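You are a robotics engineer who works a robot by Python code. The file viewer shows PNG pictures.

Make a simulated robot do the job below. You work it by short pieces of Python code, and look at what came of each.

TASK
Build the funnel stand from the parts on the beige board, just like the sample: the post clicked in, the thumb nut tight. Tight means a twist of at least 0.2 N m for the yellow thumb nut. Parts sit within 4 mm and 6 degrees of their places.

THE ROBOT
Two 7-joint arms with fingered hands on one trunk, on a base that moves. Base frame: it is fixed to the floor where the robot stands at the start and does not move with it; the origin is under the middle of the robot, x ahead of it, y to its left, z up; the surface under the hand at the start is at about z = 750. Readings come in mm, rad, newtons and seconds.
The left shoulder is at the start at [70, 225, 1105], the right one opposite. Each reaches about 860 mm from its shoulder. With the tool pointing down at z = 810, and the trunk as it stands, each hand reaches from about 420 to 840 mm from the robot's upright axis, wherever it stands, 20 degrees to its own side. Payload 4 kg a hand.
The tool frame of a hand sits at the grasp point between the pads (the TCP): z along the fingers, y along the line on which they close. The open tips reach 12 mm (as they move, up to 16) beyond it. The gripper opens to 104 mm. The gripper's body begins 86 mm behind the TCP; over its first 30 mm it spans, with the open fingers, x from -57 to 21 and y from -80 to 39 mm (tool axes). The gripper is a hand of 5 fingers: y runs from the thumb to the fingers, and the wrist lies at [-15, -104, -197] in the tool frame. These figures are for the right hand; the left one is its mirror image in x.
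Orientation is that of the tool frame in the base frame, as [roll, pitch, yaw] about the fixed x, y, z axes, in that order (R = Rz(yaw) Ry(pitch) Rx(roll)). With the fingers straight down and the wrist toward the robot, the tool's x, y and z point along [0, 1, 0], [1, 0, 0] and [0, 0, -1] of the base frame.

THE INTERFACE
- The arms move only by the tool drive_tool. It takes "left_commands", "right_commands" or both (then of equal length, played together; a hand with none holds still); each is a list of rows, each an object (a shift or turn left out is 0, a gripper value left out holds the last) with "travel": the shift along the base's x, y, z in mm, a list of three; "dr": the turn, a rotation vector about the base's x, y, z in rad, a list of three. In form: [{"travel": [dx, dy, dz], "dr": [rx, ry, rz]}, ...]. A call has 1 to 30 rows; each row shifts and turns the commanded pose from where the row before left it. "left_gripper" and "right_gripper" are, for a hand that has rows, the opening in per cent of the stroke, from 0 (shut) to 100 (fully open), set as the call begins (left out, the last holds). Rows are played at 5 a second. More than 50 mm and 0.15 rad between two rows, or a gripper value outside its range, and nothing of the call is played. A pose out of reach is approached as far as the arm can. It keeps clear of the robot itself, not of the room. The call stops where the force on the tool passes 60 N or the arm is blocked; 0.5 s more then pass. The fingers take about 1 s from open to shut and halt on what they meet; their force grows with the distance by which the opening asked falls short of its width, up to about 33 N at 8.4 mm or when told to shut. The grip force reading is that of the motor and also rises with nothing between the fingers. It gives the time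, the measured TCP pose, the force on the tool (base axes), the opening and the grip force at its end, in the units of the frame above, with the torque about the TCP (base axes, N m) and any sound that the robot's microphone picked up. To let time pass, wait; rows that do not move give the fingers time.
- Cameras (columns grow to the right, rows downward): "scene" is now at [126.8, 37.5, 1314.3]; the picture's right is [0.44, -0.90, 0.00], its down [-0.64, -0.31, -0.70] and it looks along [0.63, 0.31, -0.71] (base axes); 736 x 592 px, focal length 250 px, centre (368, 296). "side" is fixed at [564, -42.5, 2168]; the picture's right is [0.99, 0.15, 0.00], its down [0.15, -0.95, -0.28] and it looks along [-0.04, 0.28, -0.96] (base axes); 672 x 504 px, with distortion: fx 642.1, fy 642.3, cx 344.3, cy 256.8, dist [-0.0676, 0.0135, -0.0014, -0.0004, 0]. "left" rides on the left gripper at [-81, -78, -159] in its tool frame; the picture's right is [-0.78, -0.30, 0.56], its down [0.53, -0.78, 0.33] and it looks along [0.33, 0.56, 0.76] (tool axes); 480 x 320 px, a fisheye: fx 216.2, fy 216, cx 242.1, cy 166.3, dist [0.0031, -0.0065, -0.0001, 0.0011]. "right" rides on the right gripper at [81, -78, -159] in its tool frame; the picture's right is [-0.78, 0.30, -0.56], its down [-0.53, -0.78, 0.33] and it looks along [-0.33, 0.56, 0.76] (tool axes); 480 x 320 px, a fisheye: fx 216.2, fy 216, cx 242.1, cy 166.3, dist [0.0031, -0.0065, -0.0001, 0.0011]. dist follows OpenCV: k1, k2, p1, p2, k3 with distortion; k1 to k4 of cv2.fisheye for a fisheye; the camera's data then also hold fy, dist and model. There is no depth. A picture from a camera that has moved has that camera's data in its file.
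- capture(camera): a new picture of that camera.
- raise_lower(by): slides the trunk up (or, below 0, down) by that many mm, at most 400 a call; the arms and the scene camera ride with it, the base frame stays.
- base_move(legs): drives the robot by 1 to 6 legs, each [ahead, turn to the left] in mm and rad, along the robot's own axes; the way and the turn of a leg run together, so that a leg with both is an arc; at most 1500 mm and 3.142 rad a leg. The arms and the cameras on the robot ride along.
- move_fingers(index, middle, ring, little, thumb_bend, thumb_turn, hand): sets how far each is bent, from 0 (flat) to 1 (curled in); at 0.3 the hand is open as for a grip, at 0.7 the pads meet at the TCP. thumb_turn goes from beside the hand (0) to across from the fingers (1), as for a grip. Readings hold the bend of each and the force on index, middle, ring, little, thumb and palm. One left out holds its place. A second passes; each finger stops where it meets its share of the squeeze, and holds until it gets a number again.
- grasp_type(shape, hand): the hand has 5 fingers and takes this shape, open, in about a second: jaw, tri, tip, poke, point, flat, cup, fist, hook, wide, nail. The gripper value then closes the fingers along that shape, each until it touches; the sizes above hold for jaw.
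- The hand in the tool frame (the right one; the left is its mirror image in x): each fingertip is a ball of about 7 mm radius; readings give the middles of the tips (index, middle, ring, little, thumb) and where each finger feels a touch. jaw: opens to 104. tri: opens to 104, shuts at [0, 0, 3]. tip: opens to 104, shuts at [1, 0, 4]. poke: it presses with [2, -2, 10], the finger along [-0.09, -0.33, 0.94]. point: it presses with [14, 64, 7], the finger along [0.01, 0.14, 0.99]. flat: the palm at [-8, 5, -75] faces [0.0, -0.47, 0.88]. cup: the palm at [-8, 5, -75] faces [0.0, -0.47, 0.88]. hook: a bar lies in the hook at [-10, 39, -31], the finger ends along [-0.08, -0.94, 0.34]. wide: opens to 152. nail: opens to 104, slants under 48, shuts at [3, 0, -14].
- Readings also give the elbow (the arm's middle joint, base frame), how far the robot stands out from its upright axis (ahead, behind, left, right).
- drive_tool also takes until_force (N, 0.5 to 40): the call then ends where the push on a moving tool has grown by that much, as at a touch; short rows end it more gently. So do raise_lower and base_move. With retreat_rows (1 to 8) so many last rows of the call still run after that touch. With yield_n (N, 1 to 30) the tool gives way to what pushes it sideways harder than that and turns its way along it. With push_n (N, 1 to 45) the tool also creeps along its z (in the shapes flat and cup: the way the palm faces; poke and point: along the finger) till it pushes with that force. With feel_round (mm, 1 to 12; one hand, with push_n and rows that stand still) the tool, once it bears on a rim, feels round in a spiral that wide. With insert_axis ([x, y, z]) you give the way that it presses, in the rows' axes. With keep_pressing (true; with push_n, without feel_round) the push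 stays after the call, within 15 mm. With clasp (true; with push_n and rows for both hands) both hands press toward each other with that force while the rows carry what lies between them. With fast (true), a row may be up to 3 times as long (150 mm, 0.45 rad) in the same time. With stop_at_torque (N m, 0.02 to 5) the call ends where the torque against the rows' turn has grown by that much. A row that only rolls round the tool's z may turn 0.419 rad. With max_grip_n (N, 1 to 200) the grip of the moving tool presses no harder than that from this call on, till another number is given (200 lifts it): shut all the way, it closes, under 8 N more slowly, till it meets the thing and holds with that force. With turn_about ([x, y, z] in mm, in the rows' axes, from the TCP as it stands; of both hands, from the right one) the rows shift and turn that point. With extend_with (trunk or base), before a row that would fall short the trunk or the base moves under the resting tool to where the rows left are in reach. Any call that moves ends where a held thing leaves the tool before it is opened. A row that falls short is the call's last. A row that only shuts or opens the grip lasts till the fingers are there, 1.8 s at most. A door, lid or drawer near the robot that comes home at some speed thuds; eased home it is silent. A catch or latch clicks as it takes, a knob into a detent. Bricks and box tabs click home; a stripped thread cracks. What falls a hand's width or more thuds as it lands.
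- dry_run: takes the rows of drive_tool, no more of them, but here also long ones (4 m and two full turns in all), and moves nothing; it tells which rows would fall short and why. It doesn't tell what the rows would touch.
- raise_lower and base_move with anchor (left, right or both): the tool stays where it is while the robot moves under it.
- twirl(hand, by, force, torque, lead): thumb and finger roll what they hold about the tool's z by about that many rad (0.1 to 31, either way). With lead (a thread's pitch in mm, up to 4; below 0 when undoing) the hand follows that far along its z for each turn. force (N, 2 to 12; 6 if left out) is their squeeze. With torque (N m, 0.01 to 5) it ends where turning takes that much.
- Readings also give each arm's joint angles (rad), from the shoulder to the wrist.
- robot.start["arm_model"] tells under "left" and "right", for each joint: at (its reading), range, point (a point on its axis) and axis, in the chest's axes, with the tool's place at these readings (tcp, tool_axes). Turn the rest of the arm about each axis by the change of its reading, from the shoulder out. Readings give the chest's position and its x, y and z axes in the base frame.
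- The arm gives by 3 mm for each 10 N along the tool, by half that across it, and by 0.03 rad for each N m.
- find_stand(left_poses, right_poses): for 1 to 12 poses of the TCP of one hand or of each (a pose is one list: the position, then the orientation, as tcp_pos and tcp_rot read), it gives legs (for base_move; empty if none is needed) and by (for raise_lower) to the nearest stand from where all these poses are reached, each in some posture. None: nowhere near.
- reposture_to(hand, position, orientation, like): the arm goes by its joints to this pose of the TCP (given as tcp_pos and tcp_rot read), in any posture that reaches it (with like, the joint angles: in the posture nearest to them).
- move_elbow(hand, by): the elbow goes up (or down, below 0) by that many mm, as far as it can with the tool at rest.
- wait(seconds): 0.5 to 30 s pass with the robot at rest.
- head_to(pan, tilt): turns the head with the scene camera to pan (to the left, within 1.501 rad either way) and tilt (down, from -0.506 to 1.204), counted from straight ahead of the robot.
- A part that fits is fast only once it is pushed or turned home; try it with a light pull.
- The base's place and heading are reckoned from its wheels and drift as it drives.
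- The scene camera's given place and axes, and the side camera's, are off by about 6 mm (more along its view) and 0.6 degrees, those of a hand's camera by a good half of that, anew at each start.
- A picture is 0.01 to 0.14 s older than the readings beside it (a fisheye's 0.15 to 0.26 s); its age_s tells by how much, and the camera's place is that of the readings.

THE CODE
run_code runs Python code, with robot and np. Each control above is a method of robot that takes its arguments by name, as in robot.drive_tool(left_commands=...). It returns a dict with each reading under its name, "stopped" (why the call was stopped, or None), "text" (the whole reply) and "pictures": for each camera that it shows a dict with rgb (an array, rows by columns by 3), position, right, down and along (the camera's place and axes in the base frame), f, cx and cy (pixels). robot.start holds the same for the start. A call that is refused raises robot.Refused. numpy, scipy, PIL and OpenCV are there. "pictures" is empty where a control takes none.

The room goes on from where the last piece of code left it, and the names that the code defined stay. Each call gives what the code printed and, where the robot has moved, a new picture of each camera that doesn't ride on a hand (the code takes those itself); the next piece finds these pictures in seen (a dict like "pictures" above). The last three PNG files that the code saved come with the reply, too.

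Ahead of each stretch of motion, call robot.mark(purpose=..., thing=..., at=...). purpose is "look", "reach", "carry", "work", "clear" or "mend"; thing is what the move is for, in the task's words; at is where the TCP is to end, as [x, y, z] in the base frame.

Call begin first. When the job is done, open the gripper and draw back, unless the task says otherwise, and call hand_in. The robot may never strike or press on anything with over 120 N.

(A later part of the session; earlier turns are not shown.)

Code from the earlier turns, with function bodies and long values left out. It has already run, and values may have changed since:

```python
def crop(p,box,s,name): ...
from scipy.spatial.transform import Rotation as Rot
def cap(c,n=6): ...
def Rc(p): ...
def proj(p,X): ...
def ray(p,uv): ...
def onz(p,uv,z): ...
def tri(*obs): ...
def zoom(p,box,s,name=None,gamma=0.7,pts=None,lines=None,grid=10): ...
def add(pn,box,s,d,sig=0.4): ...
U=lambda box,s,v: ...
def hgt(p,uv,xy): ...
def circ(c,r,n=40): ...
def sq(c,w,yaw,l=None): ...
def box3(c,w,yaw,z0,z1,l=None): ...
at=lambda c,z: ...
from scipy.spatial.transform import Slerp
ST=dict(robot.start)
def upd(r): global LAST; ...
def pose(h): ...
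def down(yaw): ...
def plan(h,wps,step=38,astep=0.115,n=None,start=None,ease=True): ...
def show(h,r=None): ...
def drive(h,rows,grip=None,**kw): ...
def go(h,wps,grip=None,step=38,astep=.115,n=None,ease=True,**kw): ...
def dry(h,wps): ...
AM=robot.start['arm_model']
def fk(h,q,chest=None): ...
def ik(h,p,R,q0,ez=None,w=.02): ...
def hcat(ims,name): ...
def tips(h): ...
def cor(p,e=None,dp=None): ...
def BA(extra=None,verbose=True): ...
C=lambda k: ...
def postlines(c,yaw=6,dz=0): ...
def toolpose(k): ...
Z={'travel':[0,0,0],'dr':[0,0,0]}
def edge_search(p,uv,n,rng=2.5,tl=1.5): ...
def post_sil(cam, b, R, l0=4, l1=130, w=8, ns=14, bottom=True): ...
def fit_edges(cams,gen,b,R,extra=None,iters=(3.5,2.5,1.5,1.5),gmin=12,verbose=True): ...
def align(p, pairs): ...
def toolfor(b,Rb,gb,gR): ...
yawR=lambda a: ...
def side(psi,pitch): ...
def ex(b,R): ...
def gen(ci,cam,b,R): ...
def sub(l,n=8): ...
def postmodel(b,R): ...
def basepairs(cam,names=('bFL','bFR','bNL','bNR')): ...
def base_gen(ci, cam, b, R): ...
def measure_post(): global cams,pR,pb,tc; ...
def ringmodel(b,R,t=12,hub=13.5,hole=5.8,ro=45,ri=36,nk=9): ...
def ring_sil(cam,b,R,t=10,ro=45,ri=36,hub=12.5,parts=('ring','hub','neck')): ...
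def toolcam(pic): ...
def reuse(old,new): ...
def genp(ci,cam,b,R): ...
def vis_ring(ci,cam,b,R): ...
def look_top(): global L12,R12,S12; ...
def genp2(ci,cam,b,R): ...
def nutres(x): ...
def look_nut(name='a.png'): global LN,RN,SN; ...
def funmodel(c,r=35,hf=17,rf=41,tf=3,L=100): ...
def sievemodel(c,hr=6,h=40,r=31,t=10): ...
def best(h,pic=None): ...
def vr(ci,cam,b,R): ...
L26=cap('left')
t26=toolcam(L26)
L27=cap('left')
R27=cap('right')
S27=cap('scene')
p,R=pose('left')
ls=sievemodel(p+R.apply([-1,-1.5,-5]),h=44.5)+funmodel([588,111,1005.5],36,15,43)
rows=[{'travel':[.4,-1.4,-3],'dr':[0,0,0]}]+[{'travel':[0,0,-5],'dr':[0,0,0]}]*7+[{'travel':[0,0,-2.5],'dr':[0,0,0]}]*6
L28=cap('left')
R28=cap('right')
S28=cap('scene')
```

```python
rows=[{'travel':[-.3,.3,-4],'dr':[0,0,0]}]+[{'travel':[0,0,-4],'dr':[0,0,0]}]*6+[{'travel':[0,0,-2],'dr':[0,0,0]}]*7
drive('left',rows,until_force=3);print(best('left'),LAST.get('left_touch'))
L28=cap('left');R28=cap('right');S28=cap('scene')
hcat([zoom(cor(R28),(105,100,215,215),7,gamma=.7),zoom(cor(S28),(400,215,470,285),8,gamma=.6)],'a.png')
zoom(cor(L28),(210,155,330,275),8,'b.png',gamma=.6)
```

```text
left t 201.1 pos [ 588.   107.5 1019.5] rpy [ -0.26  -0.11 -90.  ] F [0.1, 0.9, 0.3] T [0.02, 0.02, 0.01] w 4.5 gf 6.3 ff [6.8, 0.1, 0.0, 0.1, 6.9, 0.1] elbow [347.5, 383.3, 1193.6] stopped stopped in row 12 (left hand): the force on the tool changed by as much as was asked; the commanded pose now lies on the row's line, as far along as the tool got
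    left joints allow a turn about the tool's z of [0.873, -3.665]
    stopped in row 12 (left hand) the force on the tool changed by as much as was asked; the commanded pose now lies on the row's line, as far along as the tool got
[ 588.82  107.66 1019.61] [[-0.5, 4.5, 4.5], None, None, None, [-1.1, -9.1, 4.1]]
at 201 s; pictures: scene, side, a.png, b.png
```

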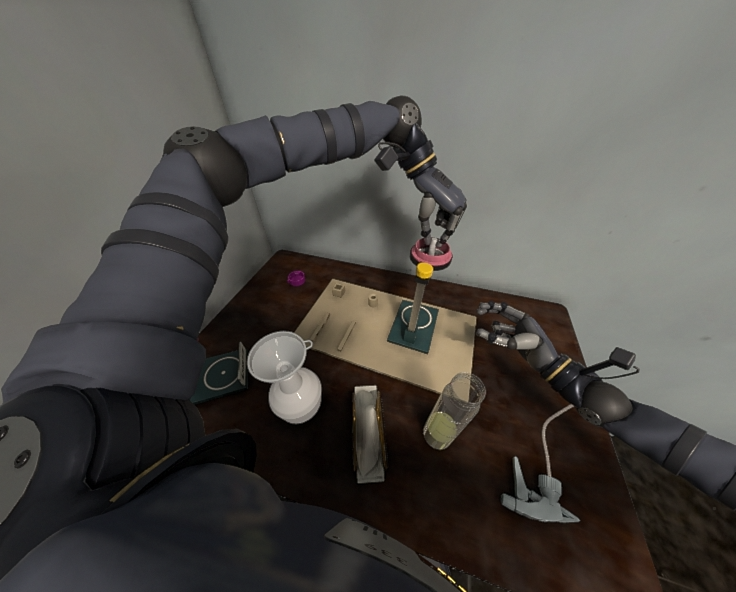

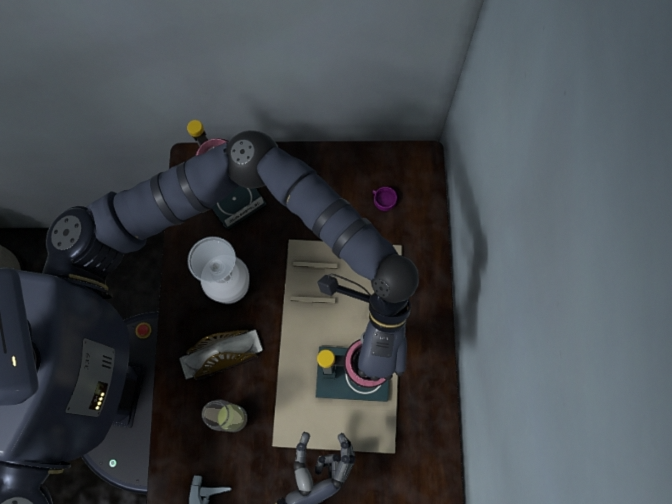

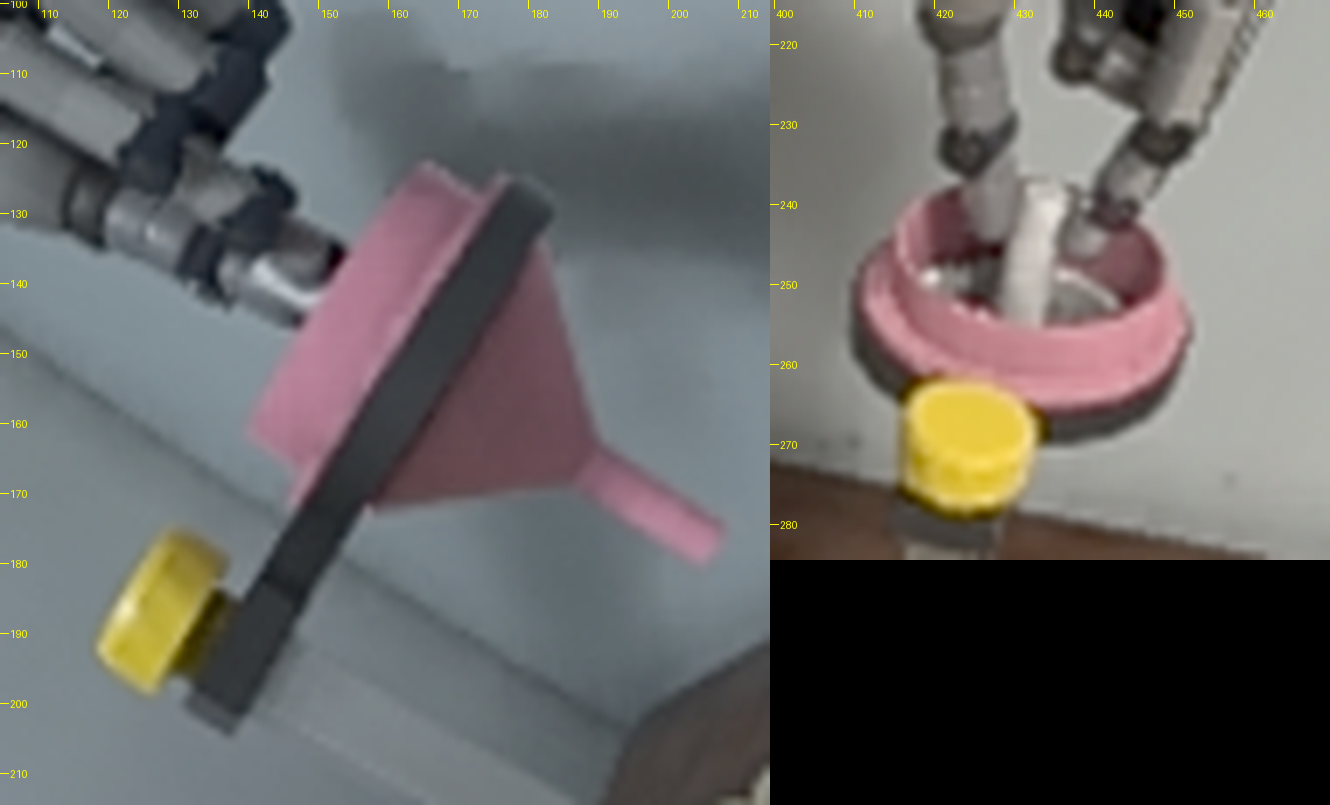

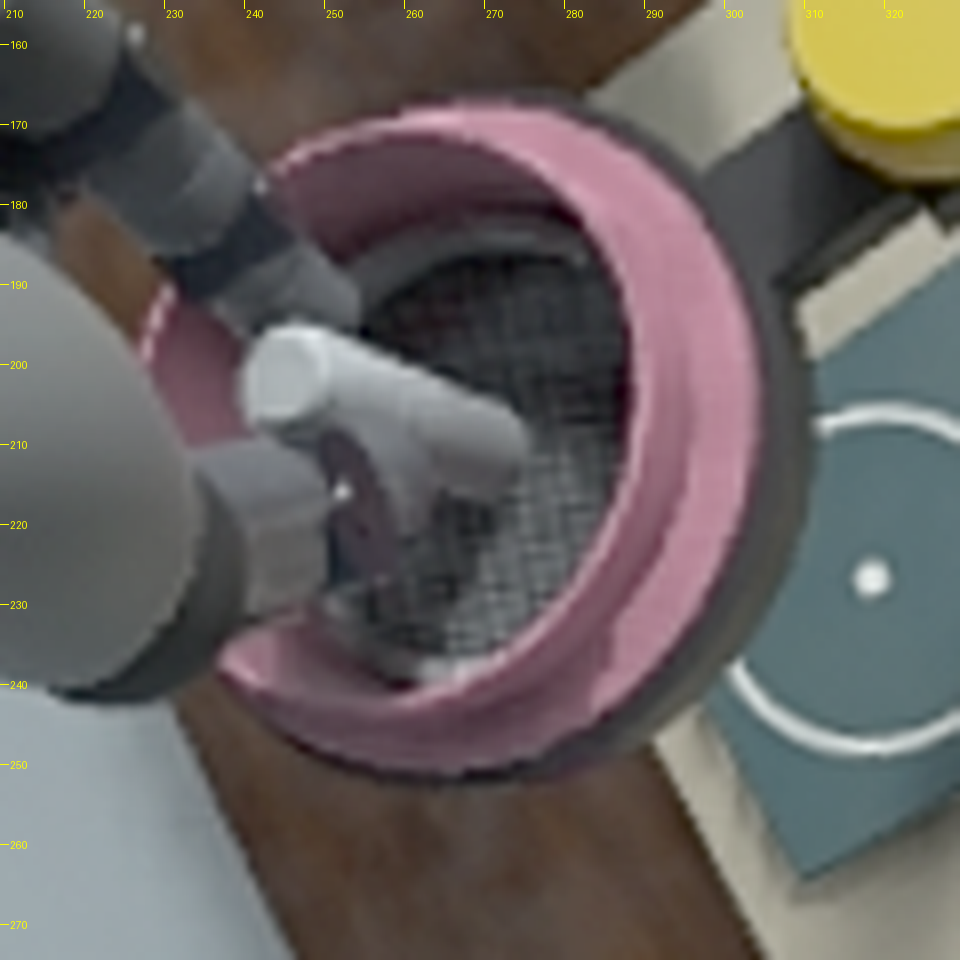

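```python
robot.mark(purpose='clear',thing='sieve',at=[589,112,1075])
p=best('left')
drive('left',[Z,Z,Z]+plan('left',[(p+[0,1,25],None),(p+[0,5,56],None)],n=4),grip=30);print(best('left'))
L29=cap('left');R29=cap('right');S29=cap('scene');D29=cap('side')
ls=sievemodel([588,111,1023],h=44.5)+funmodel([588,111,1006],36,15,43)
hcat([zoom(cor(R29),(105,100,215,215),7,gamma=.7,lines=ls[:1]+ls[3:]),zoom(cor(S29),(400,215,470,285),8,gamma=.6,lines=ls[:1]+ls[3:])],'a.png')
zoom(cor(L29),(225,160,345,270),9,'b.png',gamma=.6,lines=ls[:2]+ls[3:5])
```

```text
left t 204.0 pos [ 589.5  112.4 1075.6] rpy [ -0.38  -0.11 -90.11] F [0.3, -0.7, 0.2] T [0.01, -0.02, -0.01] w 34.9 gf 0.1 ff [0.0, 0.0, 0.1, 0.1, 0.0, 0.0] elbow [343.7, 376.9, 1215.3] stopped None
    left joints allow a turn about the tool's z of [0.698, -3.491]
[ 589.92  112.66 1075.43]
at 204 s; pictures: scene, side, a.png, b.png
```

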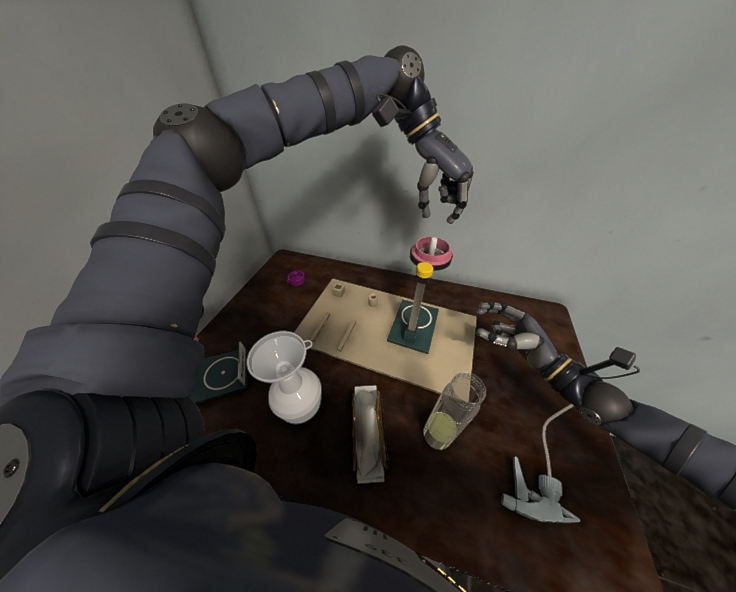

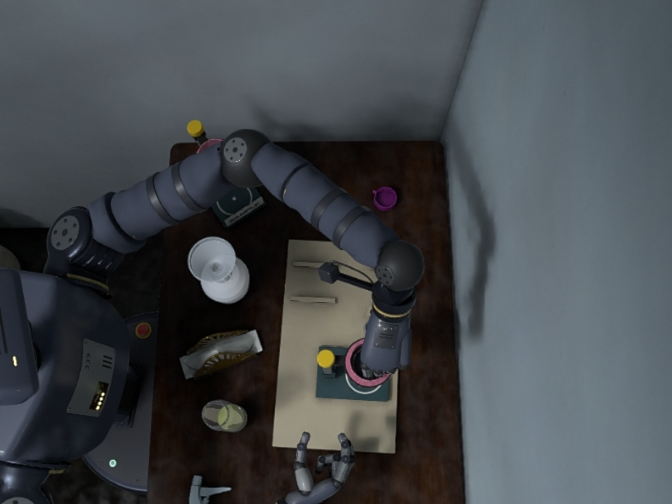

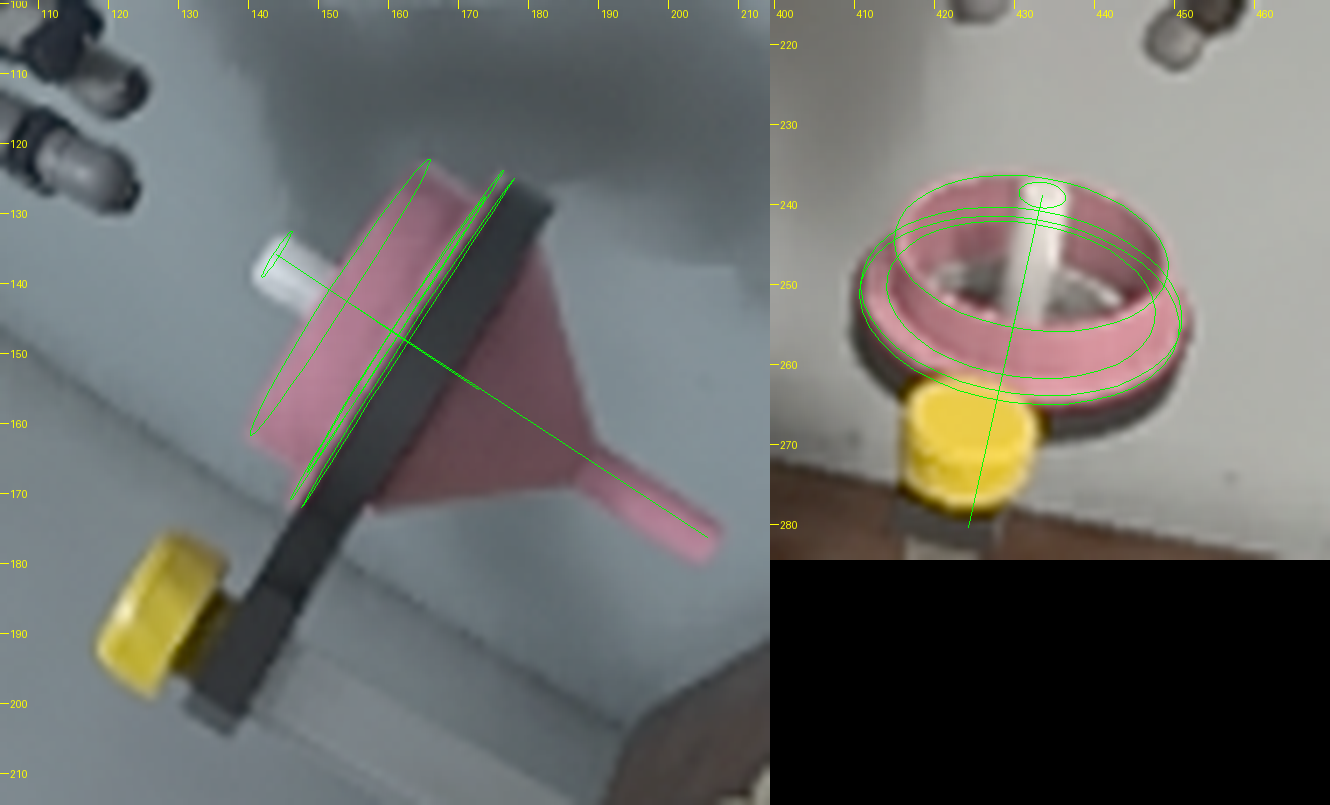

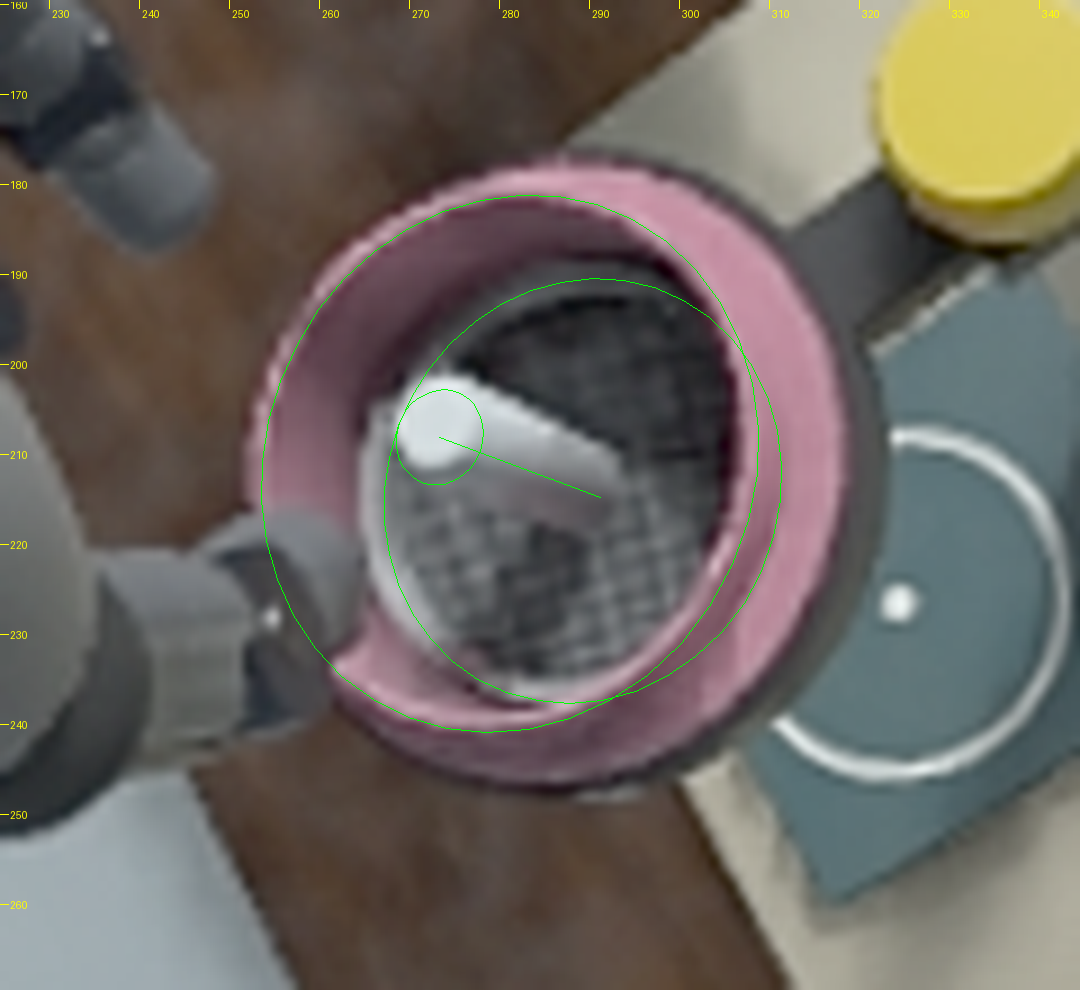

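```python
show('right'); show('left')
ps=cap('scene'); pd=cap('side')
from PIL import Image
Image.fromarray(ps['rgb']).resize((1472,1184),Image.LANCZOS).save('s_now.png')
Image.fromarray(pd['rgb']).resize((1344,1008),Image.LANCZOS).save('d_now.png')
```

```text
right t 204.0 pos [524.6 -33.8 905.6] rpy [-43.41 -89.78  49.34] F [-0.9, -0.3, 0.3] T [0.01, -0.02, 0.01] w 51.4 gf 0.0 ff [0.0, 0.0, 0.0, 0.1, 0.0, 0.0] elbow [266.2, -471.9, 1008.4] stopped None
    left joints allow a turn about the tool's z of [0.698, -3.491]
left t 204.0 pos [ 589.92  112.66 1075.43] rpy [ -0.38  -0.11 -90.11] F [0.3, -0.7, 0.2] T [0.01, -0.02, -0.01] w 34.9 gf 0.1 ff [0.0, 0.0, 0.1, 0.1, 0.0, 0.0] elbow [343.7, 376.9, 1215.3] stopped None
    left joints allow a turn about the tool's z of [0.698, -3.491]
at 204 s; pictures: s_now.png, d_now.png
```

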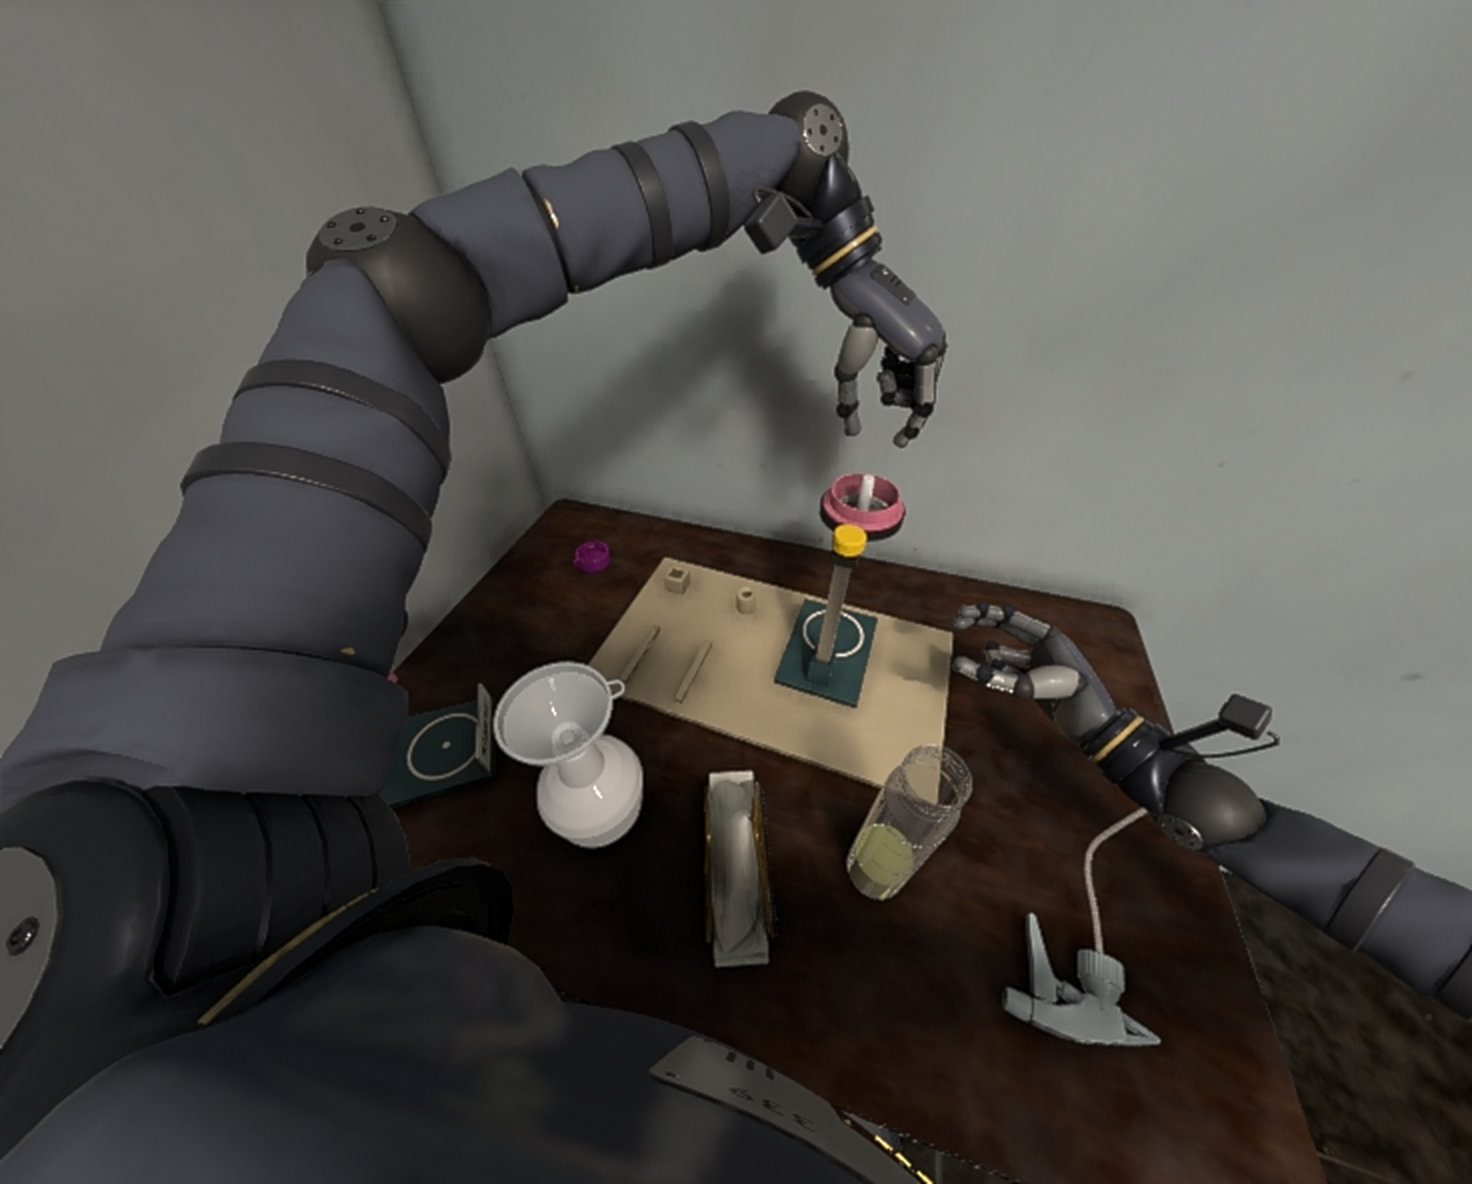

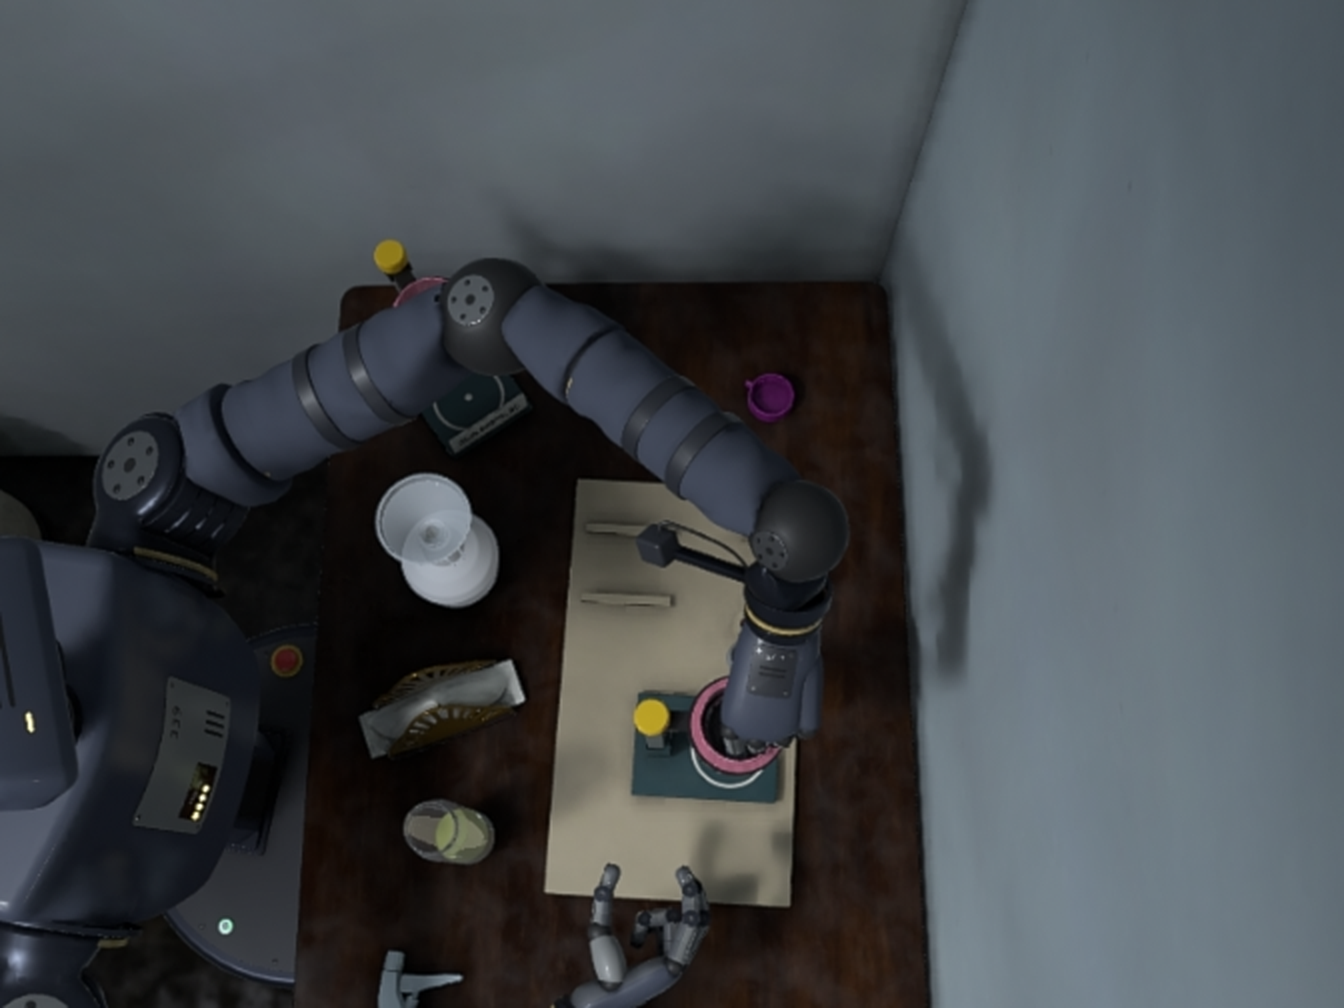

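```python
np.set_printoptions(suppress=True,precision=2,linewidth=160)
print(AM['right']['range'])
p,R=pose('right')
def simpath(h,rows,ez=None,q=None,start=None):
    p,R=pose(h) if start is None else start
    q=np.array(ST[h+'_joint angles']) if q is None else q
    for r in rows:
        p=p+r['travel'];R=Rot.from_rotvec(r['dr'])*R
        q,e,pts=ik(h,p,R,q,ez=ez,w=.5)
        print(p.round(0),q.round(2),'err',round(e,1),'el',pts[3].round(0),'wr',pts[5].round(0))
    return q
wps=[(p+[0,0,90],R),((450,-130,1010),Slerp([0,1],Rot.concatenate([R,down(102)]))(.5)),((325,-220,900),down(102))]
rows=plan('right',wps)
print(len(rows))
q=simpath('right',rows)
r=robot.dry_run(right_commands=rows);print(r['text'])
dry('right',wps+[((325,-220,770),down(102)),((325,-220,770),down(133))])
rowsL=plan('left',[((570,150,1110),None),((500,250,1110),down(-70))])
print(len(rowsL));simpath('left',rowsL)
r=robot.dry_run(left_commands=rowsL);print(r['text'])
```

```text
[[-1.15192, 2.96706], [-0.40143, 2.56563], [-2.56563, 2.56563], [0.03491, 2.51327], [-2.86234, 2.86234], [-2.00713, 2.00713], [-3.00197, 3.00197]]
24
[525. -34. 924.] [ 1.13  0.92 -1.64  1.84 -2.06 -0.32 -1.47] err 0.0 el [ 266. -476. 1013.] wr [ 441. -241.  909.]
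[525. -34. 961.] [ 1.18  0.95 -1.6   1.91 -2.02 -0.24 -1.46] err 0.0 el [ 264. -482. 1027.] wr [ 441. -241.  946.]
[525. -34. 992.] [ 1.23  0.97 -1.56  1.95 -1.99 -0.18 -1.44] err 0.0 el [ 262. -487. 1038.] wr [ 441. -241.  978.]
[524. -35. 998.] [ 1.38  0.97 -1.71  1.93 -2.11 -0.25 -1.31] err 0.0 el [ 270. -486. 1065.] wr [ 450. -246.  987.]
[ 521.  -39. 1001.] [ 1.53  0.96 -1.87  1.89 -2.27 -0.34 -1.18] err 0.0 el [ 276. -484. 1092.] wr [ 462. -255.  996.]
[ 516.  -46. 1003.] [ 1.65  0.95 -1.99  1.86 -2.39 -0.42 -1.1 ] err 0.0 el [ 278. -483. 1114.] wr [ 471. -265. 1006.]
[ 510.  -56. 1005.] [ 1.74  0.95 -2.07  1.84 -2.51 -0.49 -1.04] err 0.0 el [ 277. -483. 1131.] wr [ 478. -277. 1016.]
[ 501.  -67. 1007.] [ 1.82  0.95 -2.14  1.82 -2.61 -0.57 -1.  ] err 0.0 el [ 273. -484. 1145.] wr [ 483. -289. 1027.]
[ 492.  -79. 1008.] [ 1.88  0.96 -2.2   1.81 -2.71 -0.64 -0.98] err 0.0 el [ 268. -486. 1157.] wr [ 487. -301. 1039.]
[ 483.  -92. 1009.] [ 1.95  0.97 -2.24  1.8  -2.79 -0.7  -0.97] err 0.0 el [ 262. -489. 1167.] wr [ 489. -312. 1051.]
[ 472. -105. 1009.] [ 2.02  0.97 -2.3   1.79 -2.86 -0.76 -0.98] err 0.0 el [ 255. -490. 1179.] wr [ 489. -321. 1064.]
[ 462. -117. 1010.] [ 2.13  0.95 -2.42  1.79 -2.86 -0.83 -1.05] err 0.0 el [ 251. -486. 1200.] wr [ 489. -329. 1077.]
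[ 452. -128. 1010.] [ 2.23  0.92 -2.52  1.8  -2.86 -0.89 -1.13] err 0.0 el [ 247. -481. 1220.] wr [ 487. -334. 1090.]
[ 443. -137. 1009.] [ 2.26  0.89 -2.57  1.79 -2.86 -0.94 -1.21] err 8.3 el [ 248. -476. 1230.] wr [ 489. -335. 1095.]
[ 432. -146. 1005.] [ 2.24  0.88 -2.57  1.77 -2.86 -1.   -1.3 ] err 24.2 el [ 252. -473. 1229.] wr [ 494. -335. 1092.]
[ 421. -155.  999.] [ 2.22  0.87 -2.57  1.75 -2.86 -1.04 -1.39] err 41.0 el [ 257. -471. 1227.] wr [ 497. -334. 1085.]
[ 410. -165.  990.] [ 2.2   0.86 -2.57  1.75 -2.86 -1.08 -1.48] err 58.7 el [ 261. -469. 1224.] wr [ 499. -333. 1076.]
[ 397. -174.  979.] [ 2.17  0.86 -2.57  1.74 -2.86 -1.1  -1.58] err 77.3 el [ 265. -468. 1219.] wr [ 498. -332. 1065.]
[ 385. -183.  967.] [ 2.14  0.86 -2.57  1.75 -2.86 -1.1  -1.68] err 96.7 el [ 269. -468. 1212.] wr [ 495. -332. 1050.]
[ 371. -192.  952.] [ 2.1   0.87 -2.57  1.77 -2.86 -1.09 -1.8 ] err 116.6 el [ 271. -470. 1203.] wr [ 489. -331. 1032.]
[ 357. -201.  937.] [ 2.06  0.89 -2.57  1.79 -2.86 -1.05 -1.92] err 136.7 el [ 270. -475. 1193.] wr [ 478. -331. 1012.]
[ 343. -209.  920.] [ 2.01  0.93 -2.57  1.85 -2.86 -0.96 -2.07] err 156.4 el [ 265. -483. 1178.] wr [ 457. -331.  987.]
[ 331. -216.  907.] [ 2.37  0.83 -2.57  2.51 -1.81  0.53 -3.  ] err 115.5 el [ 245. -461. 1260.] wr [ 306. -212. 1084.]
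[ 325. -220.  900.] [ 2.34  0.8  -2.57  2.51 -1.84  0.54 -3.  ] err 115.0 el [ 254. -454. 1260.] wr [ 305. -207. 1078.]
right hand would fall short: row 14, 15, 16, 17, 18, 19, 20, 21, 22, 23, 24 (row 14: joint 3, 5 at its end (1 is at the shoulder); short by 9.0 mm and 0.052 rad; another posture of the arm reaches the last pose; with extend_with the robot looks for a place from which the rows are in reach)
right fingertips at the last pose, as now bent (base frame): [[310.0, -191.0, 895.0], [327.0, -187.0, 895.0], [351.0, -223.0, 955.0], [362.0, -221.0, 961.0], [332.0, -254.0, 896.0]]
right hand would fall short: row 3, 4, 5 (row 3: joint 3, 5 at its end (1 is at the shoulder); short by 187.0 mm and 1.065 rad; another posture of the arm reaches the last pose; with extend_with the robot looks for a place from which the rows are in reach)
right fingertips at the last pose, as now bent (base frame): [[297.0, -203.0, 766.0], [309.0, -191.0, 766.0], [348.0, -210.0, 826.0], [357.0, -203.0, 832.0], [348.0, -246.0, 767.0]]
7
[ 586.  121. 1087.] [ 1.99  0.55 -1.75  1.15  2.41 -1.38 -0.98] err 0.0 el [ 339.  381. 1220.] wr [ 601.  227. 1283.]
[ 576.  139. 1106.] [ 2.02  0.59 -1.74  1.17  2.42 -1.43 -0.97] err 0.0 el [ 329.  393. 1227.] wr [ 591.  245. 1303.]
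[ 562.  163. 1110.] [ 2.05  0.68 -1.75  1.26  2.41 -1.41 -0.92] err 0.0 el [ 310.  417. 1228.] wr [ 572.  269. 1307.]
[ 545.  188. 1110.] [ 2.1   0.79 -1.77  1.38  2.38 -1.37 -0.83] err 0.0 el [ 286.  445. 1226.] wr [ 545.  295. 1307.]
[ 526.  215. 1110.] [ 2.14  0.9  -1.79  1.49  2.34 -1.34 -0.74] err 0.0 el [ 258.  471. 1221.] wr [ 516.  321. 1307.]
[ 509.  238. 1110.] [ 2.18  0.99 -1.81  1.57  2.3  -1.34 -0.66] err 0.0 el [ 234.  490. 1215.] wr [ 491.  342. 1307.]
[ 500.  250. 1110.] [ 2.21  1.04 -1.81  1.61  2.28 -1.34 -0.63] err 0.0 el [ 222.  499. 1211.] wr [ 478.  353. 1307.]
every row is in reach
left fingertips at the last pose, as now bent (base frame): [[507.0, 229.0, 1106.0], [507.0, 257.0, 1158.0], [521.0, 266.0, 1165.0], [531.0, 271.0, 1172.0], [491.0, 273.0, 1107.0]]
at 204 s; pictures: scene, side
```

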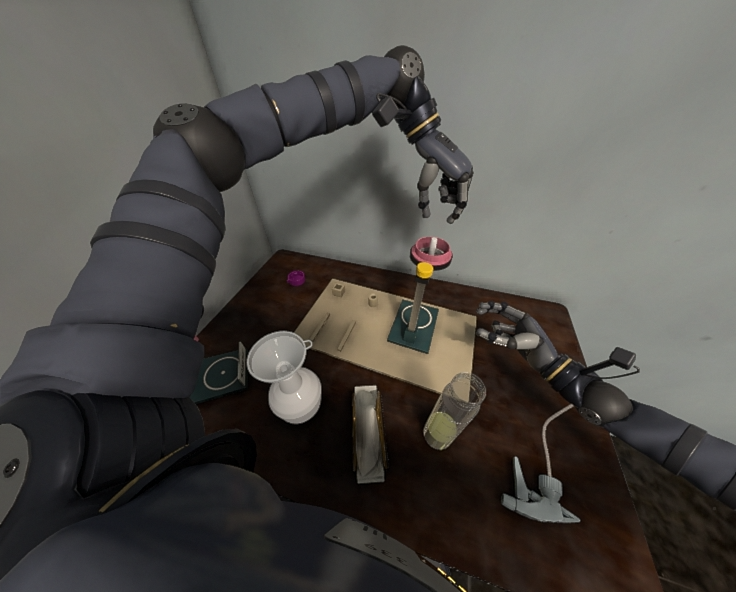

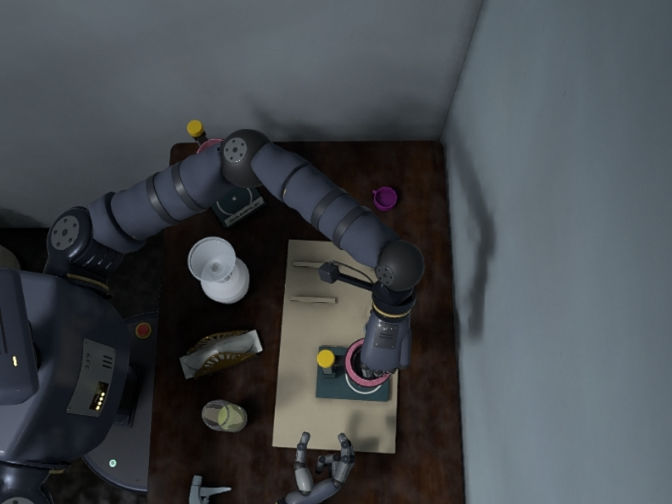

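```python
q0=np.array(ST['right_joint angles']);qs=np.array([1.92,0.56,-1.55,2.04,-1.85,1.57,-1.67])
rng=np.random.default_rng(0);lo,hi=np.array(AM['right']['range']).T
for yaw in (102,133):
  for z in (900,770):
    sols=[]
    for i in range(25):
        s=qs if i==0 else (q0 if i==1 else rng.uniform(lo,hi))
        q,e,pts=ik('right',np.array([325,-220,z]),down(yaw),s,ez=1050)
        if e<1 and not any(np.abs(q-x).max()<.3 for x in sols):
            sols.append(q);print(yaw,z,q.round(2),'el',pts[3].round(0),'wr',pts[5].round(0))
```

```text
102 900 [ 0.8   1.32 -0.76  2.28 -1.16  1.33  2.22] el [ 150. -542. 1050.] wr [ 361. -319. 1097.]
102 900 [-1.15  1.77  1.08  2.28 -1.    1.09  2.08] el [ 150. -546. 1131.] wr [ 361. -320. 1097.]
102 900 [ 0.8   1.32 -0.76  2.28  1.99 -1.33 -0.93] el [ 150. -542. 1050.] wr [ 361. -319. 1097.]
102 770 [ 0.97  1.31 -1.4   2.17 -1.33  0.97  1.99] el [ 159. -539. 1050.] wr [ 361. -319.  967.]
102 770 [-1.15  1.99  0.55  2.17 -1.    0.62  1.78] el [ 210. -522. 1149.] wr [ 360. -320.  968.]
102 770 [-1.15  1.99  0.55  2.17  2.14 -0.62 -1.36] el [ 210. -522. 1149.] wr [ 360. -320.  968.]
102 770 [ 0.97  1.31 -1.4   2.17  1.81 -0.97 -1.15] el [ 159. -539. 1050.] wr [ 361. -319.  967.]
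133 900 [ 1.12  1.16 -1.08  2.14 -1.04  1.59  1.81] el [ 209. -521. 1050.] wr [ 407. -286. 1097.]
133 900 [ 1.12  1.16 -1.08  2.14  2.1  -1.59 -1.33] el [ 209. -521. 1050.] wr [ 407. -286. 1097.]
133 900 [-1.15  1.98  1.05  2.15  2.3  -1.3  -1.54] el [ 211. -521. 1157.] wr [ 406. -287. 1097.]
133 770 [ 1.21  1.14 -1.61  2.04 -1.21  1.26  1.57] el [ 217. -517. 1050.] wr [ 407. -286.  967.]
133 770 [ 1.21  1.14 -1.61  2.04  1.93 -1.25 -1.57] el [ 217. -517. 1050.] wr [ 407. -286.  967.]
at 204 s; pictures: none, as the robot has not moved
```

```python
def tilt(yaw,t):
    R=down(yaw);ax=R.apply([1,0,0]);return Rot.from_rotvec(-ax*np.radians(t))*R
for yaw in (20,40,60):
    Rg=tilt(yaw,15);print(yaw,Rg.apply([-0.09,-0.33,0.94]).round(2))
    for pos in ((385,-245,880),(385,-235,772),(370,-180,772)):
        q,e,pts=ik('right',np.array(pos),Rg,qs,ez=1030)
        print('  ',pos,q.round(2),round(e,1),'el',pts[3].round(0),'wr',pts[5].round(0))
p,R=pose('right')
Rg=tilt(40,15)
sl=Slerp([0,1],Rot.concatenate([R,Rg]))
wps=[(p+[0,0,70],R),((470,-130,990),sl(.5)),((385,-250,900),Rg)]
rows=plan('right',wps);print(len(rows))
q=simpath('right',rows)
r=robot.dry_run(right_commands=rows);print(r['text'])
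```

```text
20 [-0.04 -0.11 -0.99]
   (385, -245, 880) [ 2.32  1.72 -2.57  2.51 -2.32  0.72 -2.43] 22.9 el [  55. -554. 1068.] wr [ 272. -333. 1042.]
   (385, -235, 772) [-0.41  1.15 -0.19  2.44 -2.86  0.75 -2.38] 2.8 el [  34. -525.  971.] wr [ 250. -304.  937.]
   (370, -180, 772) [-0.34  0.82 -0.25  2.51 -2.86  0.98 -2.64] 8.5 el [  14. -464.  884.] wr [ 239. -256.  939.]
40 [ 0.   -0.12 -0.99]
   (385, -245, 880) [ 2.22  1.76 -2.44  2.47 -1.93  0.62 -3.  ] 2.6 el [  41. -552. 1064.] wr [ 277. -351. 1044.]
   (385, -235, 772) [-0.36  1.36 -0.23  2.32 -2.38  0.4  -2.85] 0.0 el [  63. -547. 1030.] wr [ 278. -344.  935.]
   (370, -180, 772) [ 0.35  1.35 -1.04  2.42 -2.86  0.53 -2.34] 0.1 el [ 111. -544. 1027.] wr [ 263. -289.  936.]
60 [ 0.04 -0.11 -0.99]
   (385, -245, 880) [-0.28  2.07 -0.27  2.28 -2.86 -0.28 -2.04] 3.8 el [ 133. -517. 1249.] wr [ 320. -385. 1039.]
   (385, -235, 772) [ 1.85  1.39 -2.57  2.23 -2.22  0.08 -3.  ] 22.4 el [ 143. -548. 1109.] wr [ 305. -352.  931.]
   (370, -180, 772) [ 1.52  1.35 -2.2   2.28 -2.2   0.18 -3.  ] 2.2 el [ 159. -544. 1089.] wr [ 305. -317.  935.]
18
[525. -34. 924.] [ 1.13  0.92 -1.64  1.84 -2.06 -0.32 -1.47] err 0.0 el [ 266. -476. 1013.] wr [ 441. -241.  909.]
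[525. -34. 959.] [ 1.18  0.95 -1.6   1.9  -2.02 -0.25 -1.46] err 0.0 el [ 264. -482. 1026.] wr [ 441. -241.  945.]
[524. -34. 977.] [ 1.23  0.97 -1.6   1.93 -2.02 -0.2  -1.44] err 0.0 el [ 263. -486. 1038.] wr [ 442. -242.  966.]
[522. -39. 981.] [ 1.35  0.99 -1.69  1.95 -2.1  -0.17 -1.4 ] err 0.0 el [ 264. -490. 1061.] wr [ 443. -248.  985.]
[516. -49. 984.] [ 1.51  1.02 -1.82  1.98 -2.18 -0.16 -1.35] err 0.0 el [ 260. -496. 1089.] wr [ 441. -259. 1004.]
[509. -63. 986.] [ 1.68  1.05 -1.99  2.01 -2.27 -0.16 -1.29] err 0.0 el [ 251. -502. 1118.] wr [ 436. -272. 1022.]
[499. -80. 988.] [ 1.88  1.07 -2.17  2.05 -2.37 -0.17 -1.24] err 0.0 el [ 239. -507. 1147.] wr [ 428. -285. 1039.]
[489. -97. 989.] [ 2.08  1.08 -2.36  2.08 -2.46 -0.18 -1.19] err 0.0 el [ 224. -510. 1174.] wr [ 418. -299. 1055.]
[ 479. -115.  990.] [ 2.27  1.08 -2.54  2.12 -2.55 -0.19 -1.16] err 0.0 el [ 209. -511. 1199.] wr [ 408. -311. 1071.]
[ 470. -131.  990.] [ 2.32  1.13 -2.57  2.15 -2.86 -0.16 -0.95] err 6.7 el [ 192. -519. 1197.] wr [ 397. -318. 1078.]
[ 460. -146.  987.] [ 2.32  1.18 -2.57  2.19 -2.86 -0.12 -1.09] err 23.6 el [ 182. -527. 1185.] wr [ 385. -321. 1071.]
[ 450. -161.  981.] [ 2.3   1.24 -2.57  2.24 -2.86 -0.04 -1.24] err 38.6 el [ 169. -535. 1171.] wr [ 368. -323. 1061.]
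[ 438. -177.  970.] [ 2.22  1.42 -2.28  2.27 -1.32  0.44 -2.87] err 0.0 el [ 131. -549. 1135.] wr [ 356. -338. 1102.]
[ 427. -194.  957.] [ 2.24  1.49 -2.29  2.32 -1.44  0.5  -2.88] err 0.0 el [ 112. -553. 1121.] wr [ 340. -344. 1098.]
[ 414. -211.  941.] [ 2.23  1.57 -2.29  2.37 -1.56  0.57 -2.92] err 0.0 el [  90. -556. 1104.] wr [ 322. -349. 1091.]
[ 401. -228.  923.] [ 2.21  1.66 -2.29  2.41 -1.67  0.62 -2.98] err 0.0 el [  67. -556. 1086.] wr [ 303. -353. 1080.]
[ 391. -243.  908.] [ 1.3   1.69 -1.47  2.45 -1.75  0.52 -3.  ] err 0.2 el [  52. -556. 1113.] wr [ 286. -357. 1069.]
[ 385. -250.  900.] [ 1.08  1.73 -1.31  2.47 -1.81  0.47 -3.  ] err 0.0 el [  45. -555. 1126.] wr [ 278. -359. 1063.]
right hand would fall short: row 10, 11, 12, 13, 14, 15, 16, 17, 18 (row 10: joint 3, 5 at its end (1 is at the shoulder); short by 7.0 mm and 0.035 rad; another posture of the arm reaches the last pose; with extend_with the robot looks for a place from which the rows are in reach)
right fingertips at the last pose, as now bent (base frame): [[405.0, -224.0, 904.0], [416.0, -237.0, 904.0], [385.0, -284.0, 952.0], [390.0, -294.0, 957.0], [360.0, -272.0, 888.0]]
at 204 s; pictures: scene, side
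```

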